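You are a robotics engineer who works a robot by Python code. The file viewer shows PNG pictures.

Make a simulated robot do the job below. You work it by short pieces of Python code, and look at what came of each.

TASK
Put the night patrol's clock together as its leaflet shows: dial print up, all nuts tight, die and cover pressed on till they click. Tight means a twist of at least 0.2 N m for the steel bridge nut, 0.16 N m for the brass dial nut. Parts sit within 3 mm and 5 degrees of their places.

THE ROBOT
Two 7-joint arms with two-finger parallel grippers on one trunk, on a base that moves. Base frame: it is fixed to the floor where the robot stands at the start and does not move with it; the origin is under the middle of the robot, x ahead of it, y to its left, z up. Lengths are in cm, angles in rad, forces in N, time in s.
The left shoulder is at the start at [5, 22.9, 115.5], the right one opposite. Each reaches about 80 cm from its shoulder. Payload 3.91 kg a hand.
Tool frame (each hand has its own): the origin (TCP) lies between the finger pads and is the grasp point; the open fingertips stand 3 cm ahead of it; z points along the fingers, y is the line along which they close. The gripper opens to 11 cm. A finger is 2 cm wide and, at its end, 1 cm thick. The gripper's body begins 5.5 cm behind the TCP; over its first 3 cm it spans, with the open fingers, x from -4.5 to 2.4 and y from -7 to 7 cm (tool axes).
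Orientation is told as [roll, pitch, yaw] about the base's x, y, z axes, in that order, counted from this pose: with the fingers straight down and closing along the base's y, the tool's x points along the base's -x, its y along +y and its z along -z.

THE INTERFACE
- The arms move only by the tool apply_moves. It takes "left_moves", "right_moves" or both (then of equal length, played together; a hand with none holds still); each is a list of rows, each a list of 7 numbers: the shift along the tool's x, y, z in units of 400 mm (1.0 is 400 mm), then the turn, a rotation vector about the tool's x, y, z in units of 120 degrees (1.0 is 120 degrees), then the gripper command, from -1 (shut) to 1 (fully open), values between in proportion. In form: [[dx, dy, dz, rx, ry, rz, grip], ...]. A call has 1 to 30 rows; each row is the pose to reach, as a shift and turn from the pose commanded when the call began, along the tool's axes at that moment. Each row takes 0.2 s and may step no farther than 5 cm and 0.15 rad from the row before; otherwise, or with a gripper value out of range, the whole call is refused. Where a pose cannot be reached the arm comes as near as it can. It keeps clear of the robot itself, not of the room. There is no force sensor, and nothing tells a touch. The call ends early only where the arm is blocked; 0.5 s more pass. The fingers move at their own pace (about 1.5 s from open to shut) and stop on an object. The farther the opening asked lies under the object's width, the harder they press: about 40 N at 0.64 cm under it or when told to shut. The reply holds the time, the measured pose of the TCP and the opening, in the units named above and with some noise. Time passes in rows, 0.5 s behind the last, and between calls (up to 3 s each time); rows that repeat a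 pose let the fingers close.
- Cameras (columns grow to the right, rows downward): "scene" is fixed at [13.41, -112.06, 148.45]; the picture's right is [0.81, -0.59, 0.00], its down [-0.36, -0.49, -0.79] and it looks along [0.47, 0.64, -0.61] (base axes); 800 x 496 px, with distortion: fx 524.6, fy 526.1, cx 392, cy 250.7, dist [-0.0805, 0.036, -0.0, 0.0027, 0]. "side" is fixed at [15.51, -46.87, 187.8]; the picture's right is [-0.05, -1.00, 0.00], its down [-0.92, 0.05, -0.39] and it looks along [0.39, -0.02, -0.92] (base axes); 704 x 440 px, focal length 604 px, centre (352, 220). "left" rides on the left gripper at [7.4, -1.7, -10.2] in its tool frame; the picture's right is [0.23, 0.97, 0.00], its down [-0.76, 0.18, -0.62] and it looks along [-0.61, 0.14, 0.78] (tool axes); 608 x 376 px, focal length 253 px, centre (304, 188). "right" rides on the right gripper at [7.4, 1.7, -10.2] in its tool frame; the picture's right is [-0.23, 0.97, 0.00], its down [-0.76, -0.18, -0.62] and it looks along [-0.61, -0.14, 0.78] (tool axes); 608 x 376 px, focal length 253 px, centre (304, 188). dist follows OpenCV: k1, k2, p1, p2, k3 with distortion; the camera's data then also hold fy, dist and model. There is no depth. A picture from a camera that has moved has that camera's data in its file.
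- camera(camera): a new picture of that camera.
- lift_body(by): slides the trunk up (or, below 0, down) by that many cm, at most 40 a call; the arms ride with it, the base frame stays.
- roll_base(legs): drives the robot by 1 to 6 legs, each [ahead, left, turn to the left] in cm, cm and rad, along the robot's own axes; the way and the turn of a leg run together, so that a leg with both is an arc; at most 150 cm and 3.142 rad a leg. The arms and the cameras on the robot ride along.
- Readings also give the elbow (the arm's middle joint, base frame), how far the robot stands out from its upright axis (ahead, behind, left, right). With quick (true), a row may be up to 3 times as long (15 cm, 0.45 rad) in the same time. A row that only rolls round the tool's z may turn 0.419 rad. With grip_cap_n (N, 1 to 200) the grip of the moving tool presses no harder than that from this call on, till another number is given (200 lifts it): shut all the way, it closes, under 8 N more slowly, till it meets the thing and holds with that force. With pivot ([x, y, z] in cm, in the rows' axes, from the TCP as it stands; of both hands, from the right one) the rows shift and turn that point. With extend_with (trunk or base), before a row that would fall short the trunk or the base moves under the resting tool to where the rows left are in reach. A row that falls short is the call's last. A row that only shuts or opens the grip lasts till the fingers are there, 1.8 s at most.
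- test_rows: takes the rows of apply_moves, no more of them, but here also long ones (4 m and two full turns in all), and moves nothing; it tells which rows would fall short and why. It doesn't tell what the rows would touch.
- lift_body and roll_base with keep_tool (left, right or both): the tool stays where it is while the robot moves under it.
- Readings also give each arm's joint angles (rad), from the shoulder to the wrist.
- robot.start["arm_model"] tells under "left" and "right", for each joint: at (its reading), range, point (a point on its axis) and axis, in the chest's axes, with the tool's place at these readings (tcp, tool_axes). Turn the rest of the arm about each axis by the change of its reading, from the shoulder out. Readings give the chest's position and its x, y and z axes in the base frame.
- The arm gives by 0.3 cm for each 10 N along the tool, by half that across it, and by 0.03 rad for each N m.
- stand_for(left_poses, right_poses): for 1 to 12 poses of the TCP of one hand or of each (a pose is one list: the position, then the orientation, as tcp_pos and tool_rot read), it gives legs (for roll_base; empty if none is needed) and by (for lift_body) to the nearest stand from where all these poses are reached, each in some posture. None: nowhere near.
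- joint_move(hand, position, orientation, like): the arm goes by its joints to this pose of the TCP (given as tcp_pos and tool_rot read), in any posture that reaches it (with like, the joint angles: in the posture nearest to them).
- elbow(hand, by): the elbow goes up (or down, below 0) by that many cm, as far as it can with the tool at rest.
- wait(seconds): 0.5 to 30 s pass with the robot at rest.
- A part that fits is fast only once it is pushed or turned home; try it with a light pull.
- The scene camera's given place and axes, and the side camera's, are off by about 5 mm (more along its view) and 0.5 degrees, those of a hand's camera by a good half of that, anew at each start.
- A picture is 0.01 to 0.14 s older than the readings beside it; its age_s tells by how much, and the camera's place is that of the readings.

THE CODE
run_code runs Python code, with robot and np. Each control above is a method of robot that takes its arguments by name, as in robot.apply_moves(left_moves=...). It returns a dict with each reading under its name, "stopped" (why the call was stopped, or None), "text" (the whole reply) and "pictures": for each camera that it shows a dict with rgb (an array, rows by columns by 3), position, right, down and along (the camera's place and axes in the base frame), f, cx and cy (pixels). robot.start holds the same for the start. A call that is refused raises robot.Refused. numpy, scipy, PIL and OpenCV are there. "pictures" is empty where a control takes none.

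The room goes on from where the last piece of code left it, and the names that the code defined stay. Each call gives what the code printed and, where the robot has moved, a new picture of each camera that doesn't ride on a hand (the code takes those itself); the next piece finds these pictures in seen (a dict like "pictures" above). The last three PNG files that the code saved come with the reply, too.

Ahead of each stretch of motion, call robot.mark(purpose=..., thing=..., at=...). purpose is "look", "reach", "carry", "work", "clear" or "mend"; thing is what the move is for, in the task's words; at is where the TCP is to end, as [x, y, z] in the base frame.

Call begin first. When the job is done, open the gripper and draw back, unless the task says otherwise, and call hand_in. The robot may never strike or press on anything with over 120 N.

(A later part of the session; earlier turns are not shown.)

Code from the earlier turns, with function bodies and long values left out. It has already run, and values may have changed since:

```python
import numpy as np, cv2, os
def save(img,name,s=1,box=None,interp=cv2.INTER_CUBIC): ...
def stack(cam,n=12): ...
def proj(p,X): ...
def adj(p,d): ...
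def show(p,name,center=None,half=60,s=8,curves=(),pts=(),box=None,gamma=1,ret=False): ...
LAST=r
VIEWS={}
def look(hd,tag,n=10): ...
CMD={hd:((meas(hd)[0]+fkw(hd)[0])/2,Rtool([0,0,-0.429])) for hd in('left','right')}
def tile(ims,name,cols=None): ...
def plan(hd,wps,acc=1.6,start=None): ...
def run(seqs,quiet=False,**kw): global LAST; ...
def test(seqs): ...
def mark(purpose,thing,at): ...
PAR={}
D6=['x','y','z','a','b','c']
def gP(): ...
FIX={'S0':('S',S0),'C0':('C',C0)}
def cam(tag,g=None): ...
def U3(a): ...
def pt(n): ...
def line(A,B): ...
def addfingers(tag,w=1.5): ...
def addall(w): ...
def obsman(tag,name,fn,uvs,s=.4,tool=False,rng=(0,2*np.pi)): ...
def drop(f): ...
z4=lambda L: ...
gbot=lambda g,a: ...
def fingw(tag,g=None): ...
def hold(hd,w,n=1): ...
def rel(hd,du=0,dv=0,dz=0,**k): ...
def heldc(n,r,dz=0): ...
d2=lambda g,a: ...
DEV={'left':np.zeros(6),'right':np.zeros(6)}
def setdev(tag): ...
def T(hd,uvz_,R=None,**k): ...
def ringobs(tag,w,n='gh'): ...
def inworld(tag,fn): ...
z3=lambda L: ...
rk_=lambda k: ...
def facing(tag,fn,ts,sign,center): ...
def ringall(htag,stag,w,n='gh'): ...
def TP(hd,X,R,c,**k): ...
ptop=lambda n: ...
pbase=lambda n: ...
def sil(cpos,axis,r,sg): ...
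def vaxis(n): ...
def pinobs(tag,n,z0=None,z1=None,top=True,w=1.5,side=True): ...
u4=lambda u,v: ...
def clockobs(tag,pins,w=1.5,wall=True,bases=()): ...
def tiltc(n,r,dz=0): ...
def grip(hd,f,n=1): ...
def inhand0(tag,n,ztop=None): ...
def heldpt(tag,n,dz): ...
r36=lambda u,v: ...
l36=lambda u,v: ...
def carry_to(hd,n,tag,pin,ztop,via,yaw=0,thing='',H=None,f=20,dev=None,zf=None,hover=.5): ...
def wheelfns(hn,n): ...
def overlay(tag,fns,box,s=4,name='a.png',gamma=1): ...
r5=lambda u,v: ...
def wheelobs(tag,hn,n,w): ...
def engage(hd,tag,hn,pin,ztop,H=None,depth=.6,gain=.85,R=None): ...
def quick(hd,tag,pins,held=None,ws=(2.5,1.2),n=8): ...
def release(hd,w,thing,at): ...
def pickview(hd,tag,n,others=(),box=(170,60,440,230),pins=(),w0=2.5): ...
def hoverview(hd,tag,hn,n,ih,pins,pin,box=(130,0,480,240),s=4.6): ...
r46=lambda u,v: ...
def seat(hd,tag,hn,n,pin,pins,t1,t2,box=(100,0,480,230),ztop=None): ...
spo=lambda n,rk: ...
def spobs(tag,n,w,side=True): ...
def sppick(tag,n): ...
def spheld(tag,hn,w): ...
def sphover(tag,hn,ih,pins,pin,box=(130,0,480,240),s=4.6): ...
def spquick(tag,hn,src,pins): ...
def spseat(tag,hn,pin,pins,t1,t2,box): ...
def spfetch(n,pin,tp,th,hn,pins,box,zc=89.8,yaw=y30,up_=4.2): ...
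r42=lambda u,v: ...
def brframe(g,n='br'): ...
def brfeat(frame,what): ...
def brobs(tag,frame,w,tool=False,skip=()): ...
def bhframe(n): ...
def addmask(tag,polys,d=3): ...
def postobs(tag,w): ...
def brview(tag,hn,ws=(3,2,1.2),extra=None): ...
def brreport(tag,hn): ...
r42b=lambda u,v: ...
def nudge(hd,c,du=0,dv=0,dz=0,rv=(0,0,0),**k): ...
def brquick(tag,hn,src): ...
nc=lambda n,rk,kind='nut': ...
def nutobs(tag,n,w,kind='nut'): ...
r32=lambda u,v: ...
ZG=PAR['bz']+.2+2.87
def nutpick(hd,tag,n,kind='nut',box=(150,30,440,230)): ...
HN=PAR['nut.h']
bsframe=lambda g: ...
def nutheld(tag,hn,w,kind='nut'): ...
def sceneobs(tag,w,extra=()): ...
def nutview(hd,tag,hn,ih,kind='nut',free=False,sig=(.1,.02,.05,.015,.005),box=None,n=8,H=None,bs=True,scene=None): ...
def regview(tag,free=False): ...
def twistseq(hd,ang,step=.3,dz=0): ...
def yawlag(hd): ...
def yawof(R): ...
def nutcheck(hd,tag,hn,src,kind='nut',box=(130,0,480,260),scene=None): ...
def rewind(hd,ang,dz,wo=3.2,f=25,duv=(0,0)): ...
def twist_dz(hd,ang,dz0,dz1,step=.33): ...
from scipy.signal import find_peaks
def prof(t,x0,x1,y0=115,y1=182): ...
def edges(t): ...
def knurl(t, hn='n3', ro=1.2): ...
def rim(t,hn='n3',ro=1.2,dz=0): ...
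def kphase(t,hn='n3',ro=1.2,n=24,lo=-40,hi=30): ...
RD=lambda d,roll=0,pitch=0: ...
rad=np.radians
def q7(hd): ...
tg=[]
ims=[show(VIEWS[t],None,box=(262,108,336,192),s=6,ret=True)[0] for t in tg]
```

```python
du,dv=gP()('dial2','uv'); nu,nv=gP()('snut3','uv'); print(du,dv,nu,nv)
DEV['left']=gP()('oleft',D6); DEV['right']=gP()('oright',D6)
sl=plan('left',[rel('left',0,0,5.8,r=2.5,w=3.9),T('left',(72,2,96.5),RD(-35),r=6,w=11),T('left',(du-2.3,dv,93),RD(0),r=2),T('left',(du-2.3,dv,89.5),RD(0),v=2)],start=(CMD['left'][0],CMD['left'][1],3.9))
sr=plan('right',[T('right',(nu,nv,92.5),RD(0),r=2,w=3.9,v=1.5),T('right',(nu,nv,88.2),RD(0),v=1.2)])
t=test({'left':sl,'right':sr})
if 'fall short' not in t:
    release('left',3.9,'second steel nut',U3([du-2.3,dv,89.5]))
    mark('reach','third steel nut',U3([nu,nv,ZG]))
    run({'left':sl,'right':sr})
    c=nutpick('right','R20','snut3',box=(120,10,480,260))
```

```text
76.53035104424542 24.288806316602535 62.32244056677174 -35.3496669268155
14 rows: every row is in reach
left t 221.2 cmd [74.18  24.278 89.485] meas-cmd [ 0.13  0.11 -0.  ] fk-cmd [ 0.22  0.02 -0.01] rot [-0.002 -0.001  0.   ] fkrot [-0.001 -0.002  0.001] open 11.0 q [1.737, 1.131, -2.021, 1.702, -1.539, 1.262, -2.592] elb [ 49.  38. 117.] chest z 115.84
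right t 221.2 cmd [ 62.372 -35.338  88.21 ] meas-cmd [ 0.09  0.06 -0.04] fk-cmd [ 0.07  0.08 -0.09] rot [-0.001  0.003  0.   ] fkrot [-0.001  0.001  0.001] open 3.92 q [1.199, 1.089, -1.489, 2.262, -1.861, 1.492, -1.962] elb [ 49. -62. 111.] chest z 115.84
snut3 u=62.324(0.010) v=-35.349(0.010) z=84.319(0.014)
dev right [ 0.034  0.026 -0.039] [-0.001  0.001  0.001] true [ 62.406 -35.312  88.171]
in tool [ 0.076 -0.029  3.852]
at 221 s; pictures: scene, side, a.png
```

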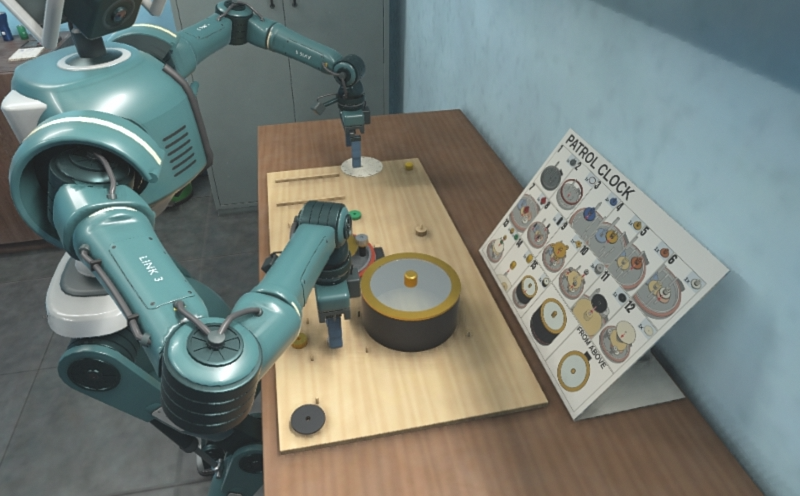

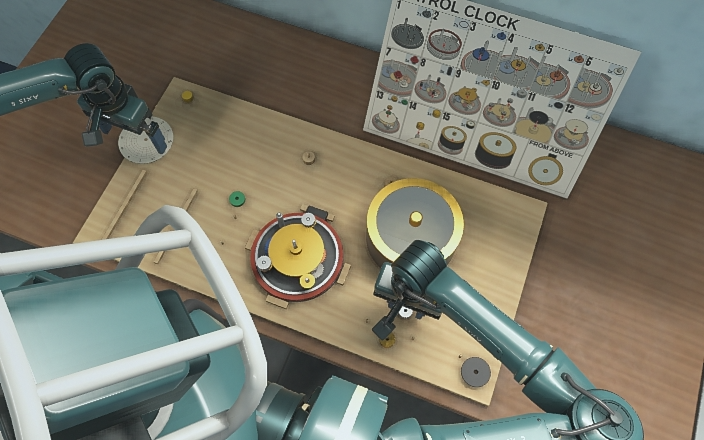

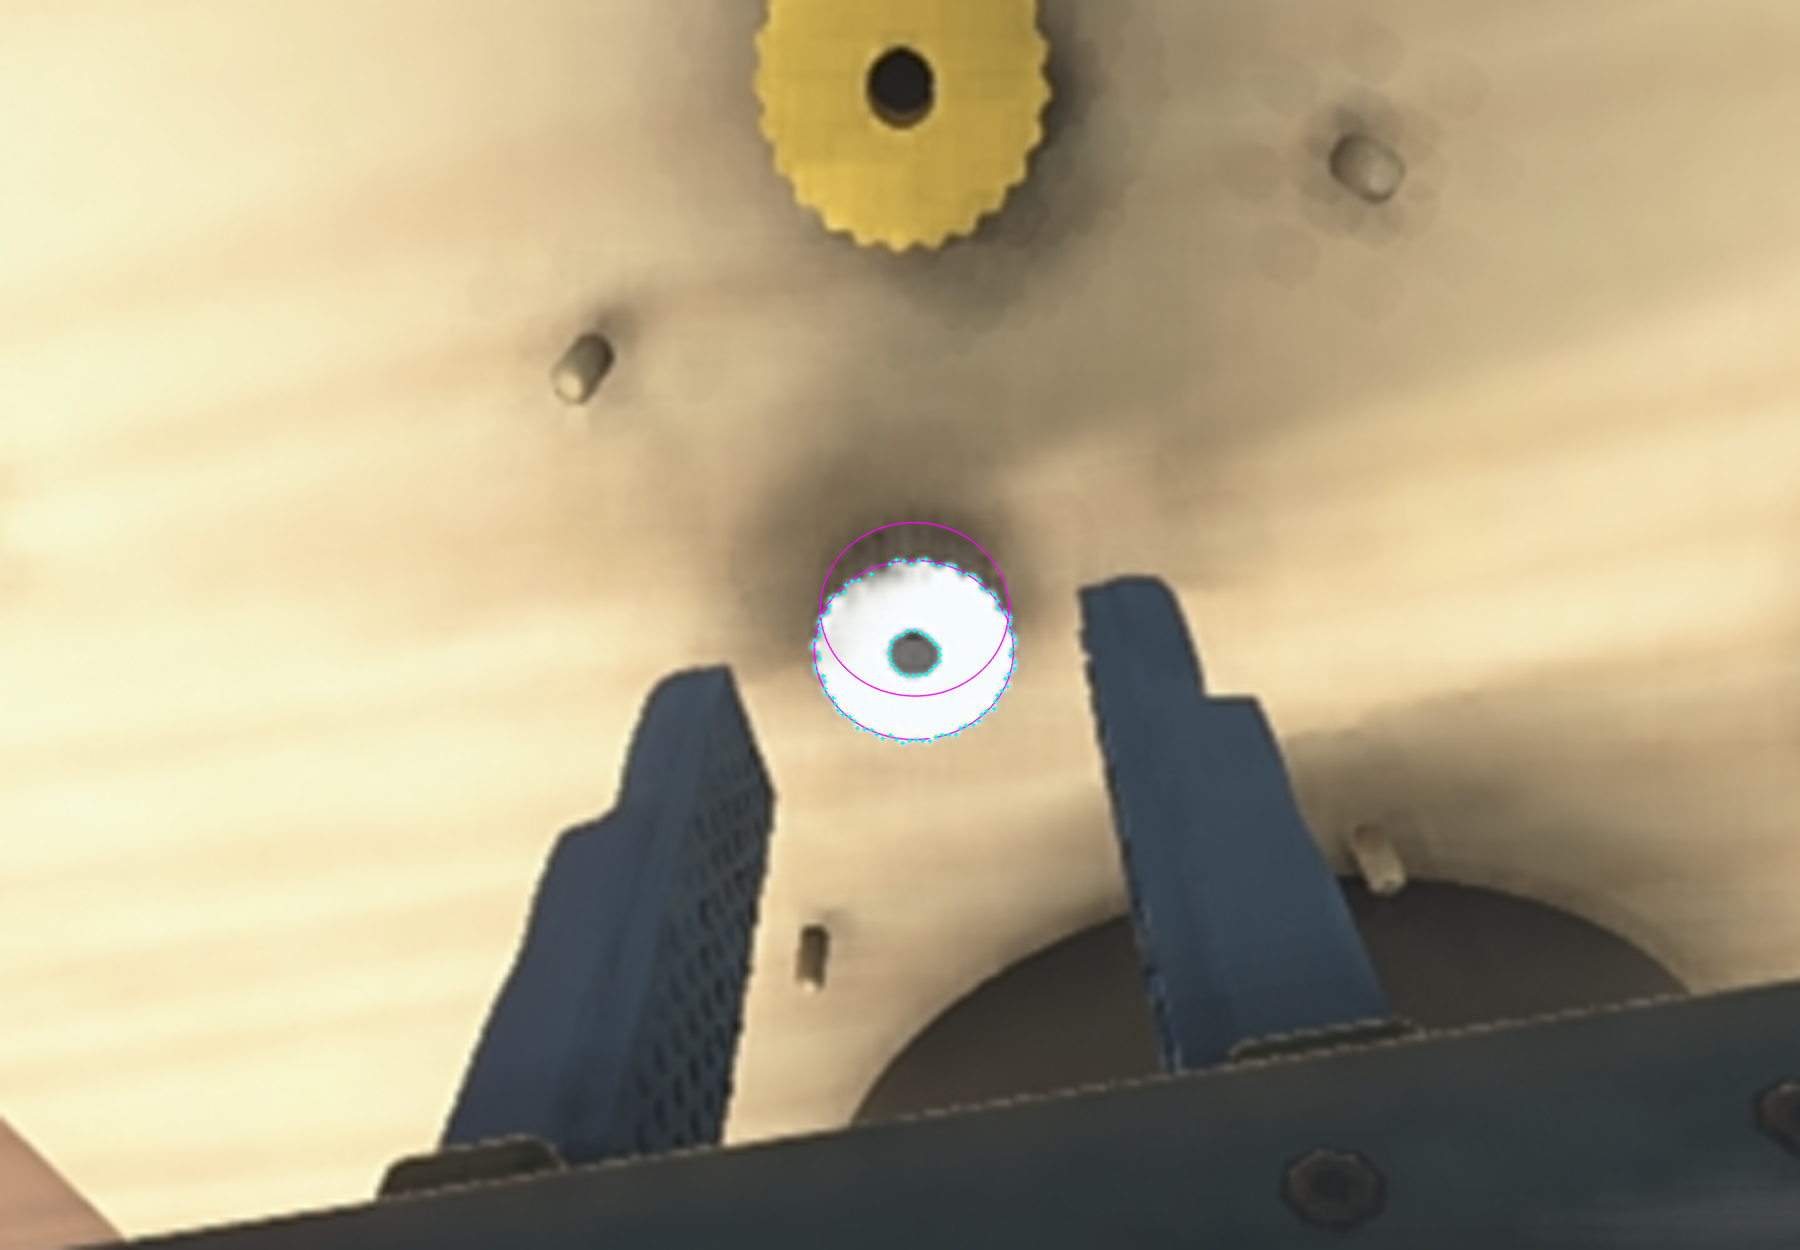

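```python
nu,nv=gP()('snut3','uv')
run({'right':plan('right',[T('right',(nu,nv,ZG),RD(0),v=1.2)])})
c=nutpick('right','R21','snut3')
if abs(c[0])<.2 and abs(c[1])<.4 and 1.8<c[2]<2.15:
    ih=carry_to('right','snut3','R21','stF',88.38,[(62.2,-34.8,88,0,dict(r=2.5)),(60.4,-19.5,91.2,0,dict(r=2))],yaw=0,thing='third steel nut',H=HN,f=25,zf=87.34)
    X=nutview('right','R22','n6',ih,box=(130,0,480,260)); print(gP()('stF','uv'))
```

```text
right t 222.0 cmd [ 62.29  -35.375  86.307] meas-cmd [ 0.02 -0.05  0.  ] fk-cmd [ 0.12 -0.06 -0.07] rot [-0.002  0.005 -0.   ] fkrot [-0.002  0.006 -0.001] open 3.92 q [1.161, 1.084, -1.513, 2.239, -1.909, 1.456, -1.969] elb [ 49. -62. 110.] chest z 115.84
snut3 u=62.324(0.008) v=-35.348(0.006) z=84.319(0.013)
dev right [ 0.073 -0.068 -0.003] [-0.002  0.003  0.   ] true [ 62.363 -35.443  86.304]
in tool [0.037 0.098 1.985]
inhand [ 0.037  0.     1.985 -0.001  0.   ]
right t 223.2 cmd [ 62.29  -35.375  86.307] meas-cmd [ 0.01 -0.05 -0.01] fk-cmd [ 0.12 -0.07 -0.06] rot [ 0.002  0.001 -0.   ] fkrot [ 0.002  0.001 -0.001] open 2.35 q [1.159, 1.089, -1.511, 2.241, -1.909, 1.449, -1.972] elb [ 49. -62. 109.] chest z 115.84
right t 225.3 cmd [ 60.264 -17.795  92.   ] meas-cmd [-0.03 -0.2  -0.  ] fk-cmd [-0.06 -0.13  0.05] rot [-0.001  0.002 -0.003] fkrot [-0.002  0.002 -0.002] open 2.35 q [1.293, 0.471, -1.489, 2.176, -1.799, 1.676, -1.454] elb [ 62. -48. 108.] chest z 116.12
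n6 x=0.032(0.028) y=0.003(0.009) z=1.990(0.045) a=0.002(0.014) b=-0.000(0.005)
dev right [-0.112 -0.165 -0.062] [-0.001  0.001 -0.001] true [ 60.152 -17.961  91.939]
bottom [ 60.113 -17.964  88.823]
[ 60.178 -17.807]
at 225 s; pictures: scene, side, a.png
```

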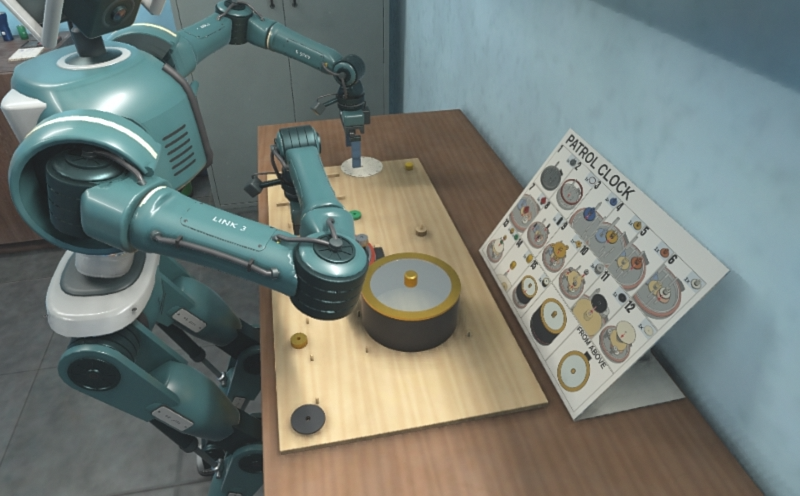

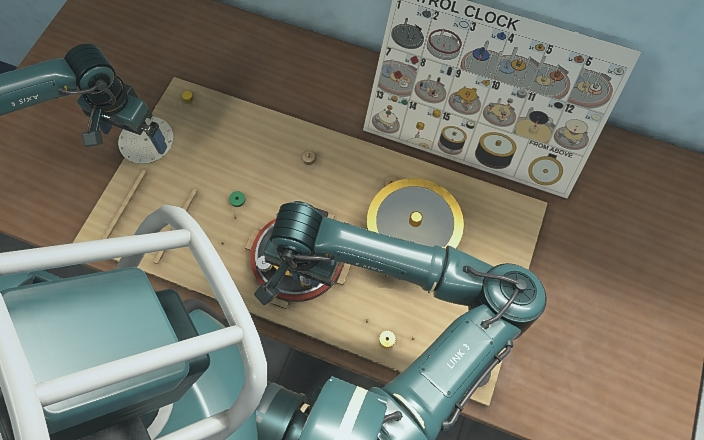

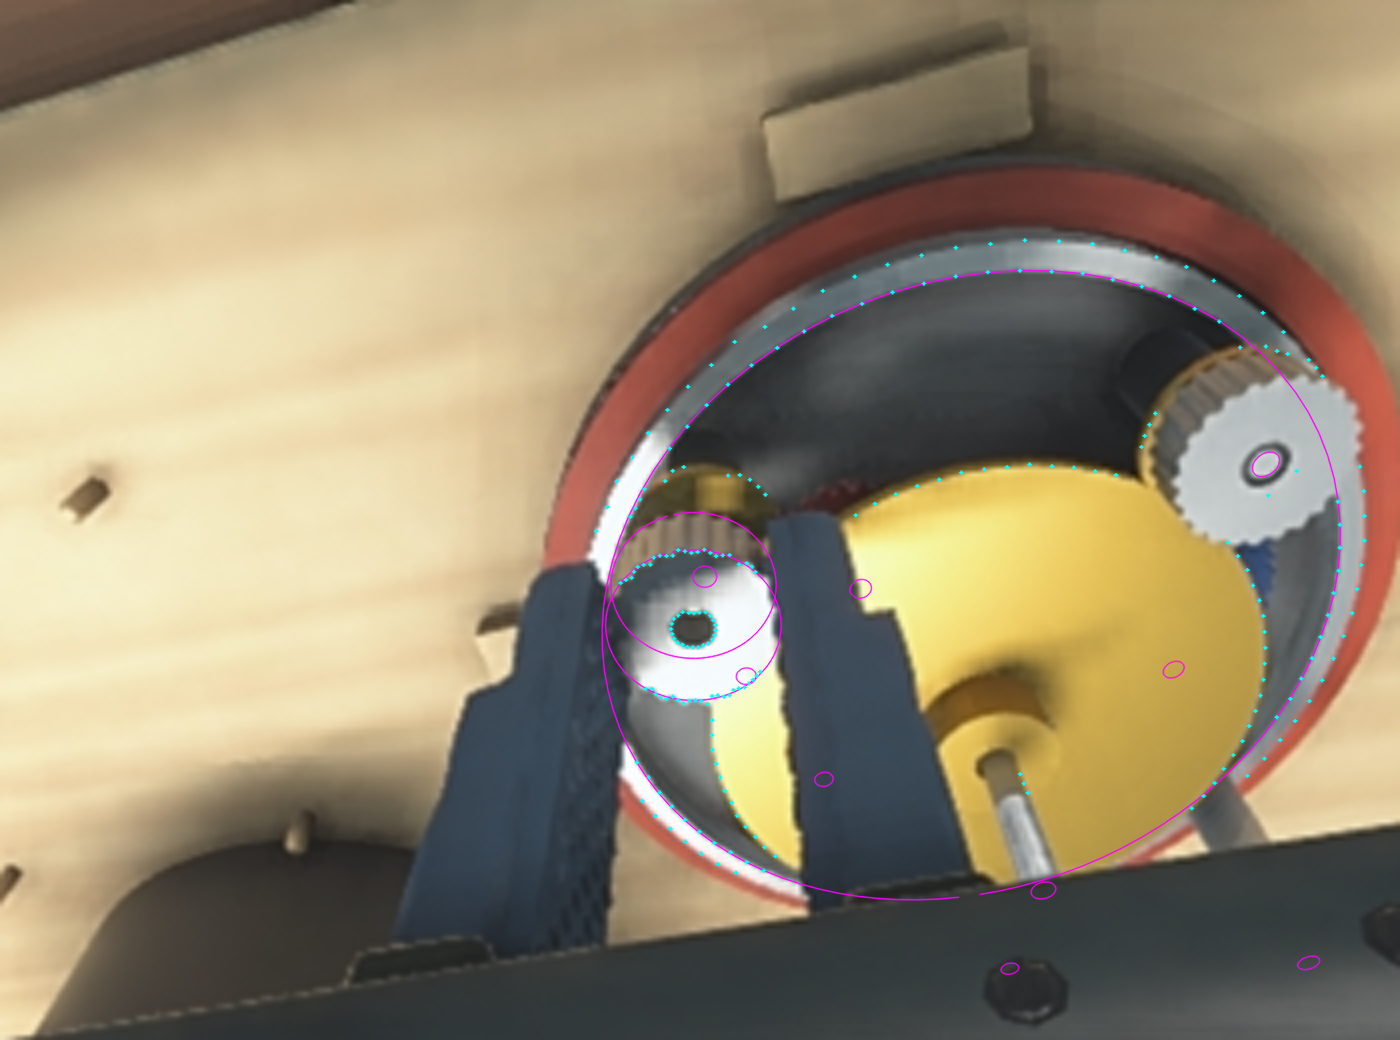

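```python
engage('right','R22','n6','stF',88.38,H=HN,depth=.85,gain=.9)
X=nutcheck('right','R23','n7','n6')
def edges(t):
    x=297 if t[0]=='L' else 301.5
    ys,P=prof(t,x,x+2.6); gr=np.linalg.norm(np.gradient(P,ys,axis=0),axis=1); sg=np.sign(np.gradient(P.sum(1)))
    pk,_=find_peaks(gr,height=15,prominence=8)
    print(t,' '.join(f'{ys[k]:.2f}({int(gr[k]*sg[k])})' for k in pk))
edges('R23')
```

```text
corr [0.058 0.142]
right t 226.4 cmd [ 60.322 -17.654  90.707] meas-cmd [-0.01 -0.05  0.09] fk-cmd [-0.03 -0.04  0.07] rot [-0.003  0.002 -0.001] fkrot [-0.001  0.     0.001] open 2.35 q [1.274, 0.464, -1.51, 2.159, -1.831, 1.658, -1.464] elb [ 62. -48. 108.] chest z 115.99
n7 x=0.042(0.022) y=0.003(0.009) z=1.997(0.035) a=0.009(0.027) b=-0.002(0.010)
dev right [-0.095 -0.141  0.076] [-0.001  0.001 -0.   ] true [ 60.228 -17.794  90.783]
bottom [ 60.171 -17.8    87.661]
yaw -0.1 lag [-0.001  0.001] TCP z 90.79
R23 123.15(59) 124.70(-61) 128.40(70) 137.65(-37) 145.60(38) 151.45(120) 154.15(23) 155.80(-186) 157.95(19) 159.30(-29) 161.35(225) 162.85(-20) 174.45(-42) 180.40(16)
at 226 s; pictures: scene, side, a.png
```

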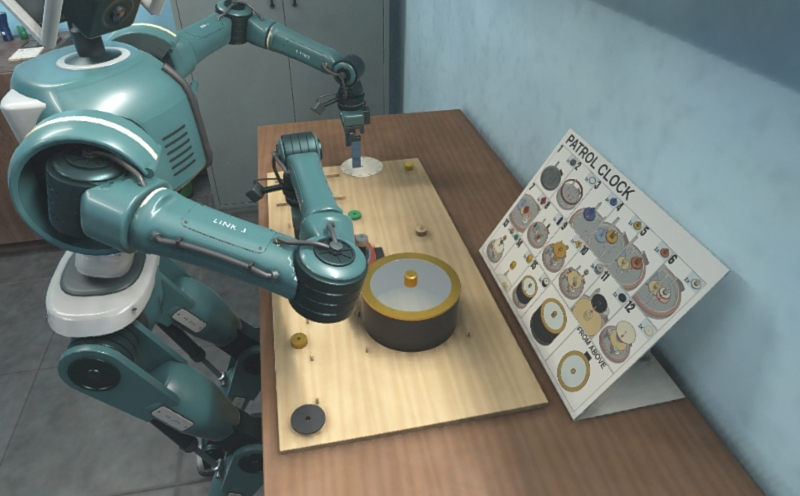

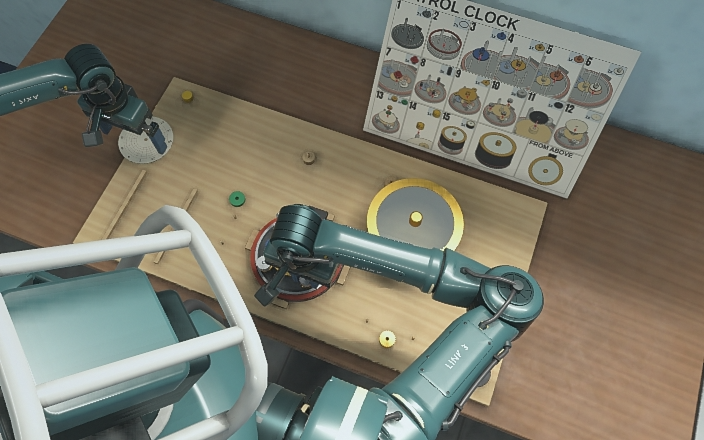

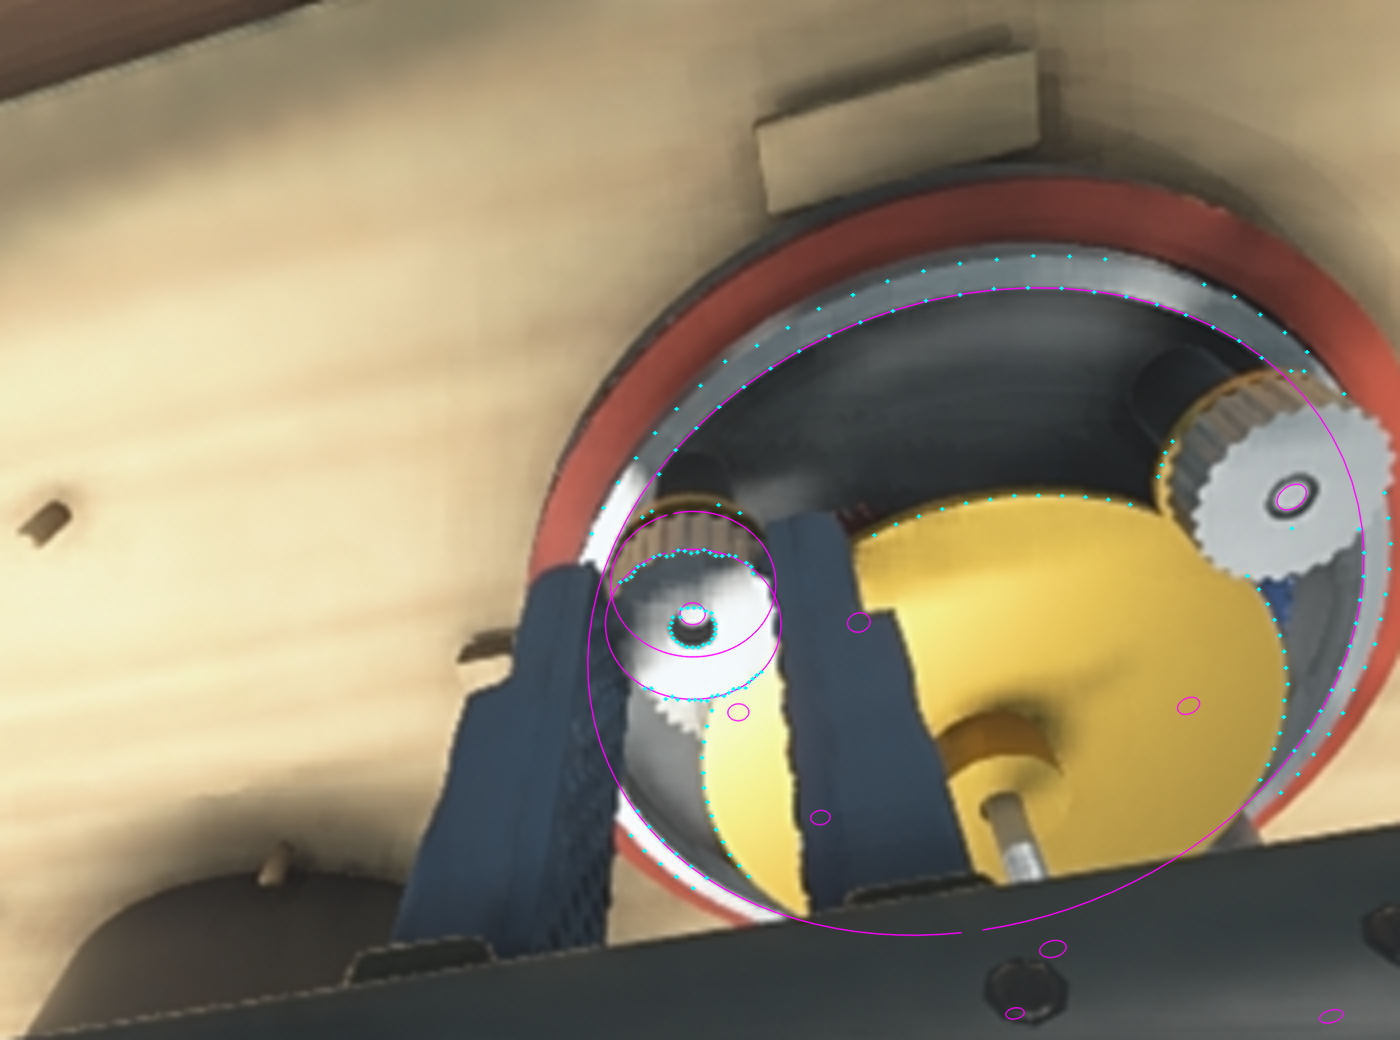

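```python
print(LAST["right joints allow a turn about the tool's z of"])
s=twist_dz('right',rad(248),0,.07); t=test({'right':s})
if 'fall short' not in t:
    mark('work','third steel nut',U3([60.18,-17.81,90.45]))
    run({'right':s}); print(yawlag('right')); look('right','R24a',6); edges('R24a')
    rewind('right',rad(316),.14); grip('right',25)
    run({'right':twist_dz('right',rad(316),.06,.09)}); print(yawlag('right')); look('right','R24b',6); edges('R24b')
    ims=[show(VIEWS[t],None,box=(266,108,340,192),s=6,ret=True)[0] for t in('R23','R24a','R24b')]; tile(ims,'a.png',3)
```

```text
[4.538, -1.571]
15 rows: every row is in reach
right t 229.7 cmd [ 60.322 -17.654  90.637] meas-cmd [-0.2  -0.11  0.13] fk-cmd [-0.14 -0.04  0.11] rot [0.004 0.002 0.008] fkrot [0.004 0.002 0.009] open 2.35 q [1.131, 0.449, -1.368, 2.162, -1.897, 1.785, 2.817] elb [ 60. -47. 104.] chest z 115.81
[0.008 0.009]
R24a 122.30(79) 128.45(31) 137.60(35) 152.00(-31) 156.55(-113) 161.70(105) 174.60(-119)
right t 233.7 cmd [ 60.322 -17.654  90.777] meas-cmd [-0.08 -0.02  0.  ] fk-cmd [-0.14  0.08  0.07] rot [-0.    -0.     0.005] fkrot [-0.     0.     0.007] open 3.19 q [1.508, 0.452, -1.738, 2.159, -1.726, 1.442, -2.611] elb [ 63. -47. 114.] chest z 116.17
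right t 234.5 cmd [ 60.322 -17.654  90.777] meas-cmd [-0.13  0.    0.  ] fk-cmd [-0.11  0.1   0.09] rot [-0.001  0.002  0.002] fkrot [0.001 0.001 0.001] open 2.36 q [1.508, 0.452, -1.737, 2.157, -1.724, 1.442, -2.608] elb [ 63. -47. 114.] chest z 116.17
right t 238.5 cmd [ 60.322 -17.654  90.627] meas-cmd [-0.18 -0.02  0.18] fk-cmd [-0.33  0.    0.13] rot [0.002 0.005 0.002] fkrot [0.002 0.004 0.003] open 2.35 q [1.115, 0.443, -1.358, 2.161, -1.908, 1.799, 2.822] elb [ 60. -47. 104.] chest z 115.95
[0.002 0.003]
R24b 121.40(90) 127.30(43) 136.30(31) 150.40(-23) 154.15(15) 155.85(-105) 160.40(145) 161.95(-17) 173.30(-113)
at 239 s; pictures: scene, side, a.png
```

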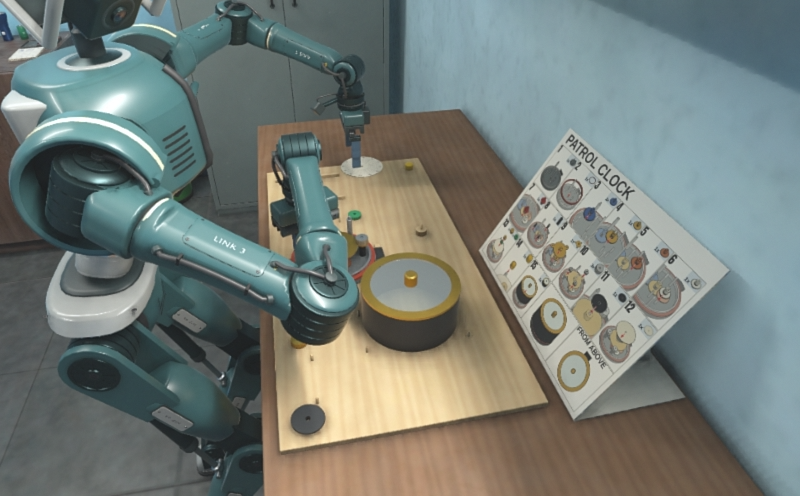

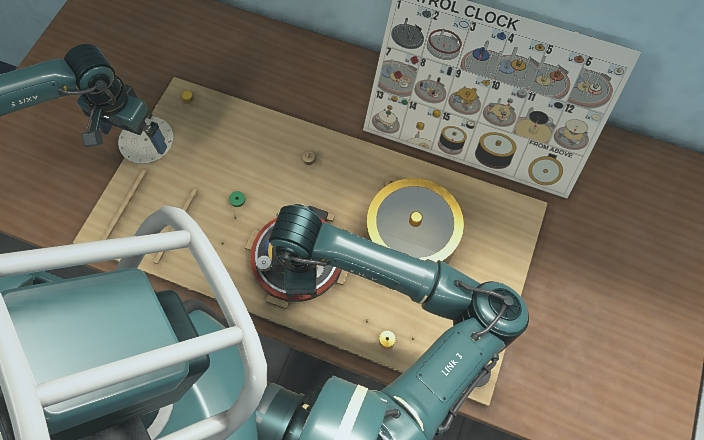

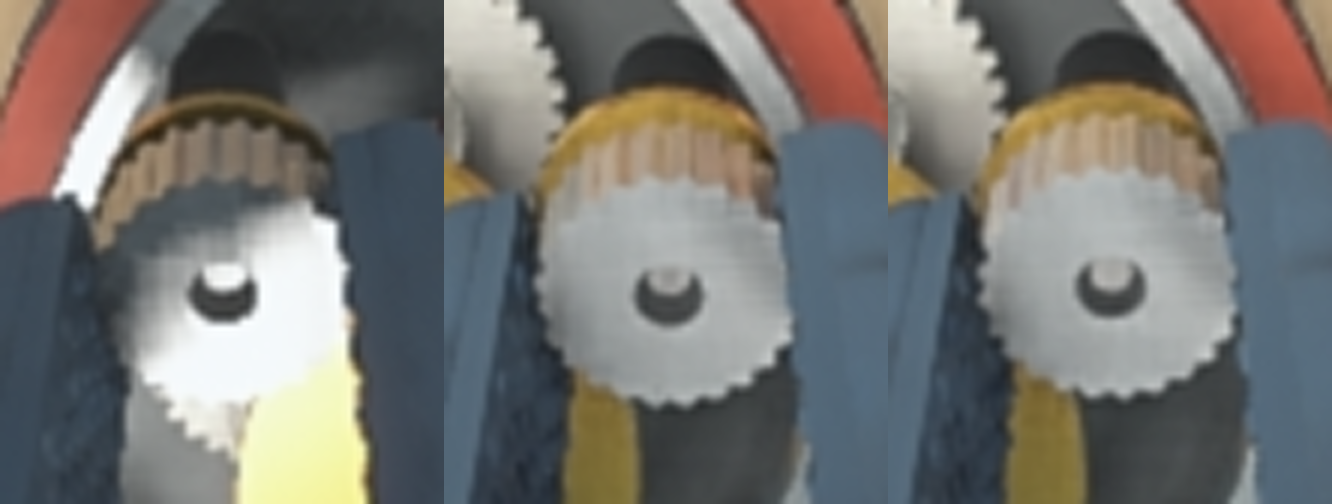

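```python
tg=[]
for i,f in enumerate((25,25,40)):
    rewind('right',rad(316),.04); grip('right',f)
    run({'right':twist_dz('right',rad(316 if i<2 else 311),.04,.088)}); print(yawlag('right')); tg.append('R25'+'abc'[i]); look('right',tg[-1],6); edges(tg[-1]); kphase(tg[-1],'n7')
run({'right':twistseq('right',rad(6),step=.1)}); print(yawlag('right')); tg.append('R25d'); look('right',tg[-1],6); edges(tg[-1]); kphase(tg[-1],'n7')
ims=[show(VIEWS[t],None,box=(266,108,340,192),s=6,ret=True)[0] for t in tg]; tile(ims,'a.png',4)
```

```text
right t 242.6 cmd [ 60.322 -17.654  90.667] meas-cmd [-0.07 -0.05  0.03] fk-cmd [-0.01 -0.14  0.01] rot [ 0.002 -0.002  0.002] fkrot [ 0.002 -0.003  0.003] open 3.2 q [1.518, 0.457, -1.738, 2.166, -1.719, 1.438, -2.606] elb [ 63. -47. 114.] chest z 115.72
right t 243.1 cmd [ 60.322 -17.654  90.667] meas-cmd [-0.17 -0.08 -0.11] fk-cmd [-0.06 -0.13  0.02] rot [ 0.003 -0.003  0.003] fkrot [ 0.003 -0.001  0.002] open 2.43 q [1.518, 0.457, -1.738, 2.166, -1.717, 1.438, -2.606] elb [ 63. -47. 114.] chest z 115.72
right t 247.2 cmd [ 60.322 -17.654  90.539] meas-cmd [-0.14  0.03  0.07] fk-cmd [-0.22 -0.05  0.1 ] rot [0.002 0.004 0.001] fkrot [0.004 0.003 0.002] open 2.39 q [1.126, 0.449, -1.372, 2.159, -1.904, 1.782, 2.822] elb [ 60. -48. 104.] chest z 115.97
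[0.001 0.002]
R25a 123.40(108) 128.50(35) 137.30(34) 151.35(-70) 152.60(70) 153.85(-18) 156.10(17) 157.80(-114) 161.40(142) 174.45(-111)
R25a 6.4@-7.4 15.0@-7.5
right t 251.2 cmd [ 60.322 -17.654  90.579] meas-cmd [-0.03 -0.02 -0.03] fk-cmd [-0.03 -0.05 -0.01] rot [ 0.    -0.001  0.003] fkrot [-0.    -0.     0.003] open 3.19 q [1.532, 0.454, -1.745, 2.162, -1.707, 1.433, -2.609] elb [ 63. -47. 114.] chest z 115.45
right t 252.0 cmd [ 60.322 -17.654  90.579] meas-cmd [-0.04 -0.09  0.01] fk-cmd [-0.11  0.    0.01] rot [-0.     0.001 -0.003] fkrot [-0.     0.    -0.003] open 2.37 q [1.531, 0.452, -1.745, 2.162, -1.707, 1.433, -2.601] elb [ 63. -47. 114.] chest z 115.48
right t 256.0 cmd [ 60.322 -17.654  90.451] meas-cmd [-0.27 -0.17  0.12] fk-cmd [-0.22  0.08  0.12] rot [ 0.004  0.003 -0.004] fkrot [ 0.004  0.002 -0.005] open 2.36 q [1.162, 0.454, -1.4, 2.162, -1.883, 1.756, 2.841] elb [ 61. -47. 105.] chest z 115.7
[-0.004 -0.005]
R25b 123.55(83) 128.45(29) 137.05(31) 151.35(-120) 152.65(118) 154.45(-17) 157.10(22) 158.65(-150) 161.40(137) 174.30(-118)
R25b 5.6@7.3 16.1@-7.5
right t 259.9 cmd [ 60.322 -17.654  90.491] meas-cmd [ 0.03 -0.04  0.04] fk-cmd [-0.03  0.04  0.11] rot [ 0.003 -0.     0.001] fkrot [ 0.002 -0.     0.004] open 3.17 q [1.532, 0.454, -1.74, 2.161, -1.703, 1.435, -2.611] elb [ 63. -48. 114.] chest z 115.35
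right t 260.7 cmd [ 60.322 -17.654  90.491] meas-cmd [-0.14 -0.02 -0.05] fk-cmd [-0.12  0.05  0.1 ] rot [0.003 0.    0.003] fkrot [0.003 0.002 0.002] open 2.29 q [1.531, 0.454, -1.74, 2.162, -1.702, 1.435, -2.608] elb [ 63. -47. 114.] chest z 115.35
right t 264.7 cmd [ 60.322 -17.654  90.363] meas-cmd [-0.16 -0.17  0.04] fk-cmd [-0.21 -0.14  0.06] rot [-0.003  0.007  0.014] fkrot [-0.002  0.005  0.015] open 2.3 q [1.183, 0.456, -1.419, 2.161, -1.871, 1.745, 2.74] elb [ 61. -47. 105.] chest z 115.53
[0.014 0.015]
R25c 116.95(-58) 126.40(111) 128.45(29) 129.70(-22) 138.55(37) 153.55(-100) 155.50(114) 156.90(-15) 161.35(-135) 163.40(159) 164.85(-29) 176.50(-128)
R25c 4.8@-4.7 0.5@3.4
right t 265.4 cmd [ 60.322 -17.654  90.363] meas-cmd [-0.18 -0.14  0.03] fk-cmd [-0.25 -0.1   0.01] rot [-0.002  0.     0.02 ] fkrot [-0.003  0.002  0.021] open 2.34 q [1.173, 0.454, -1.412, 2.162, -1.88, 1.752, 2.838] elb [ 61. -47. 105.] chest z 115.53
[0.02  0.021]
R25d 116.65(-73) 126.25(85) 130.05(19) 138.80(31) 153.25(-78) 154.90(68) 160.85(-118) 162.95(110) 164.85(-15) 175.70(-122)
R25d 3.5@5.5 1.0@5.1
at 265 s; pictures: scene, side, a.png
```

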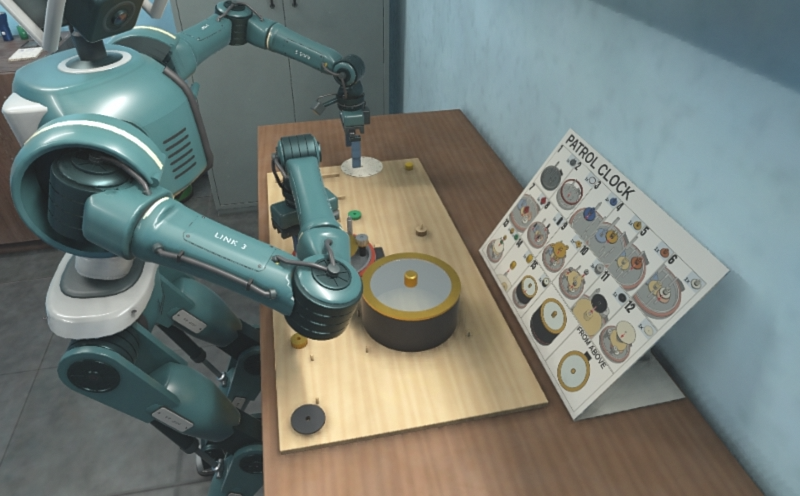

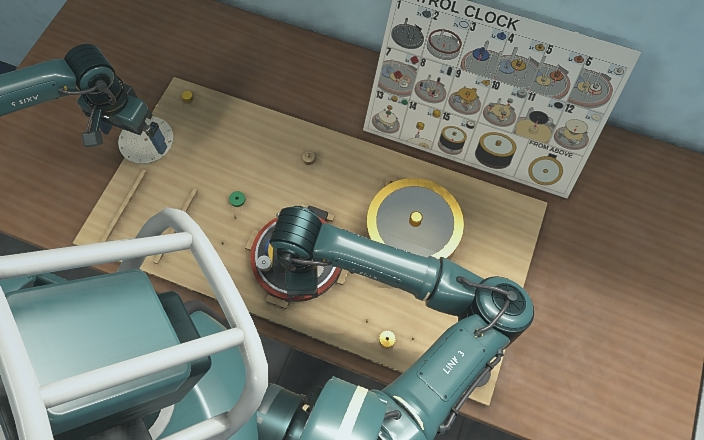

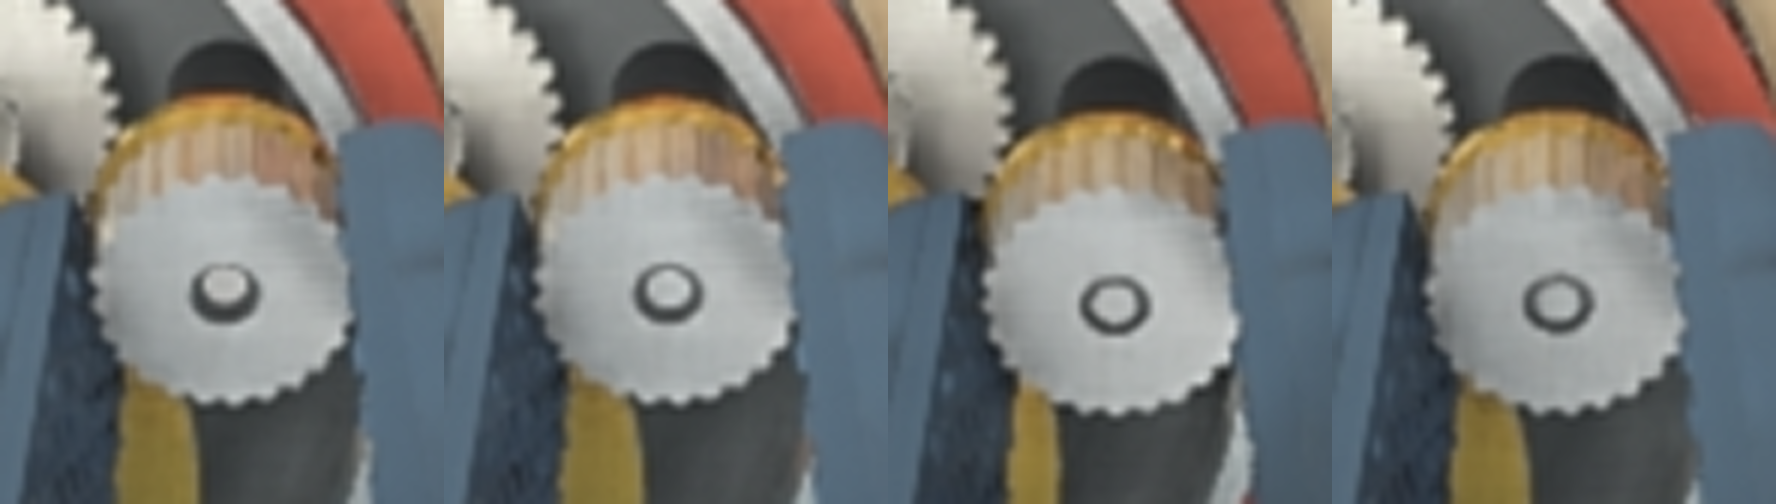

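```python
sd=stack('side',24); sc=stack('scene',24)
save(sd,'a.png',6,(360,50,640,200)); save(sc,'b.png',7,(490,220,690,420))
g=gP(); Xb=U3(g('black','uvz'))
for t in VIEWS:
    try:
        c=cam(t); uv=proj(c,Xb); d=np.dot(Xb-c['position'],c['along'])
        if d>0 and 10<uv[0]<600 and 10<uv[1]<240: print(t,uv.round(),round(np.linalg.norm(Xb-c['position']),1))
    except Exception as e: pass
print(list(FIX),[k for k in PAR if k.startswith(('black','green','die','cov','bnut'))])
```

```text
R2 [297.  38.] 34.2
R0 [ 85. 122.] 48.3
R19 [158.  47.] 27.0
L30 [572. 228.] 45.9
L31 [578. 235.] 45.3
R20 [ 31. 105.] 21.7
['S0', 'C0', 'S2', 'C4', 'S8', 'C8', 'S9', 'S11', 'C11'] ['black.u', 'black.v', 'black.z', 'bnut.u', 'bnut.v', 'bnut.z', 'green.u', 'green.v', 'green.z', 'die.u', 'die.v', 'die.z', 'black.r', 'green.r', 'cov.u', 'cov.v', 'cov.z', 'cov.ro', 'cov.ri']
at 265 s; pictures: a.png, b.png
```

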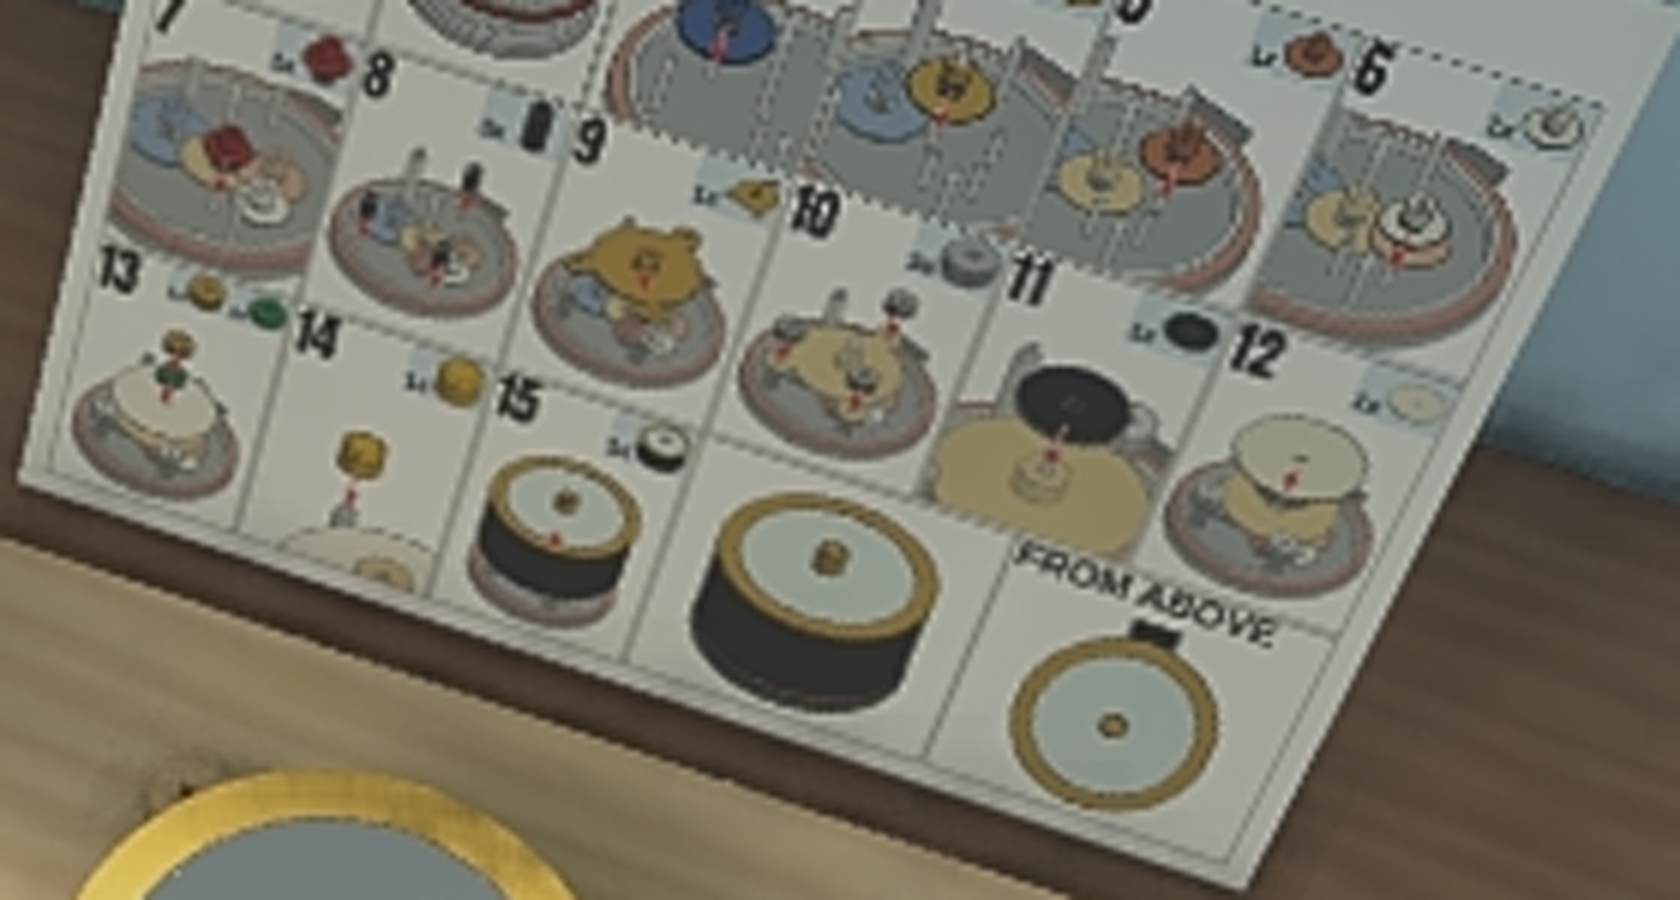

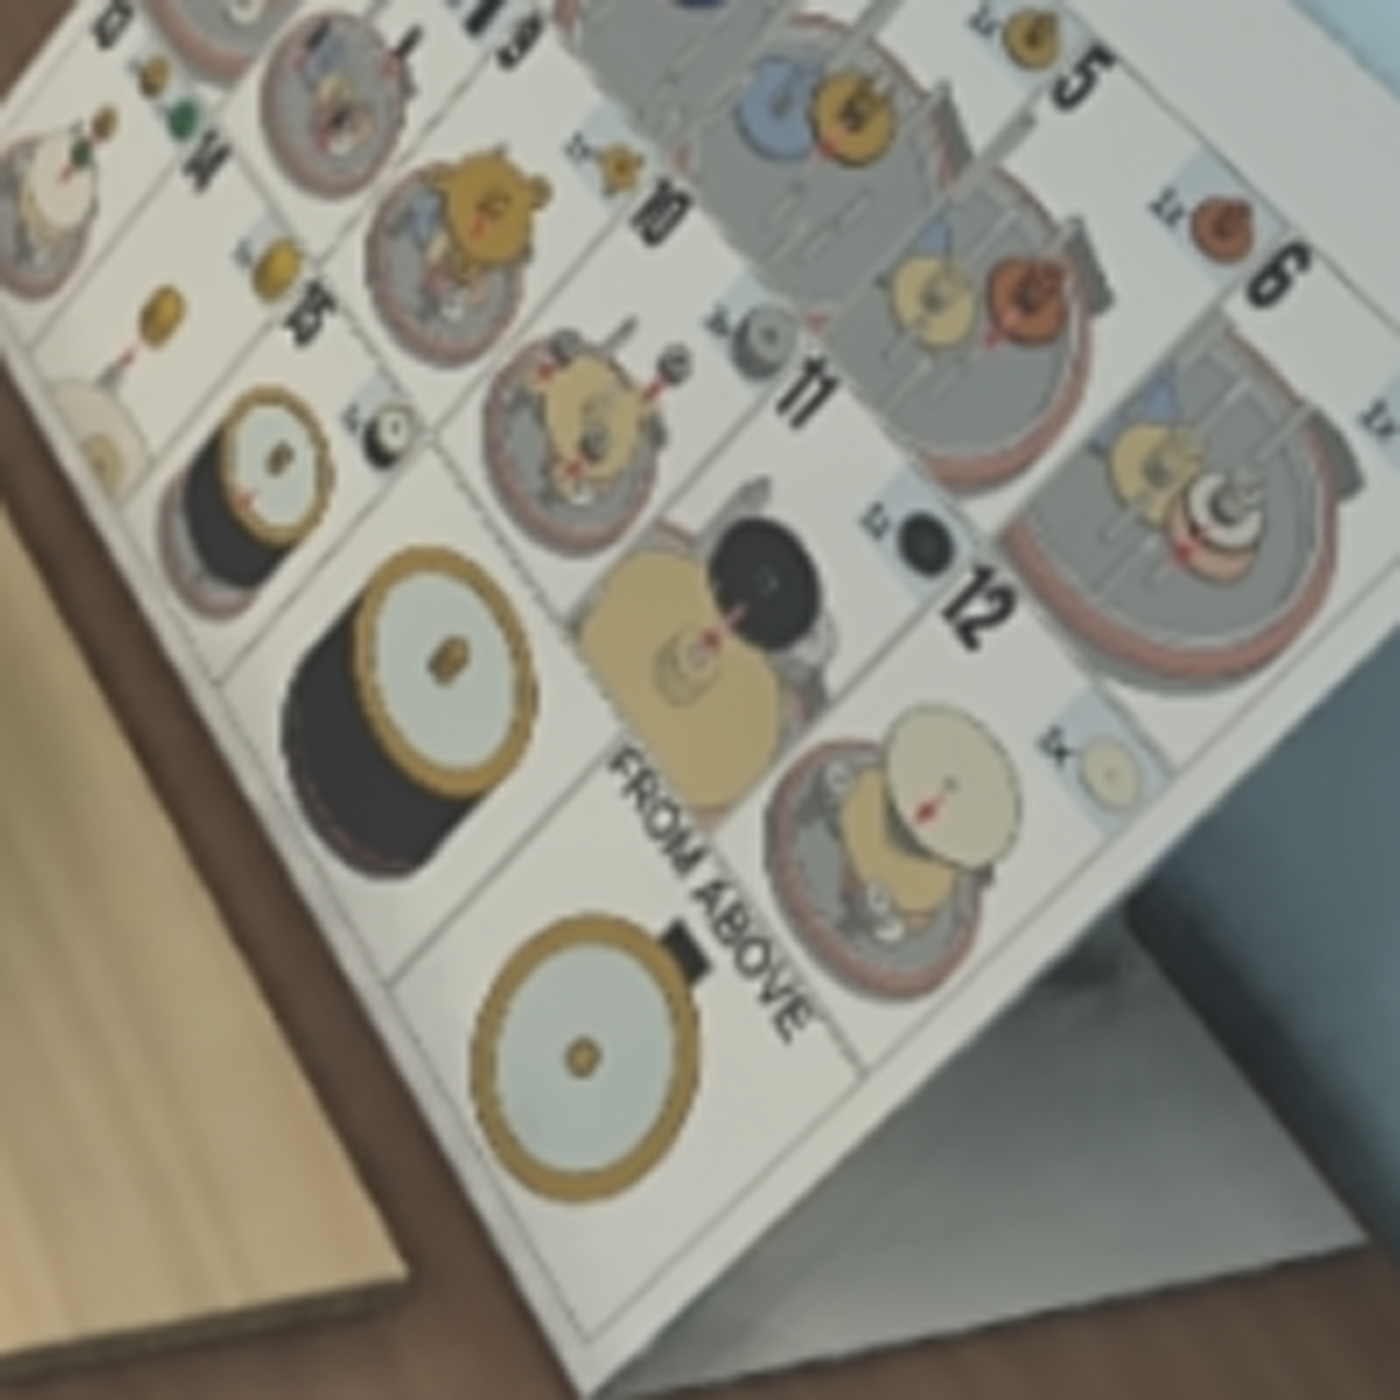

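```python
ims=[]
for p,h in((cam('R20'),48),(cam('R19'),48),(adj(sc,g('C',D6)),32),(cam('S11'),32)):
    im,_=show(p,None,center=Xb,half=h,s=600//(2*h),ret=True,gamma=.6); ims.append(im)
tile(ims,'a.png',2)
print(g('black','uvz'),PAR['black.r'],PAR['bz'])
```

```text
[ 56.732 -49.89   84.159] 2.5092545623550366 83.19787592178596
at 265 s; pictures: a.png
```

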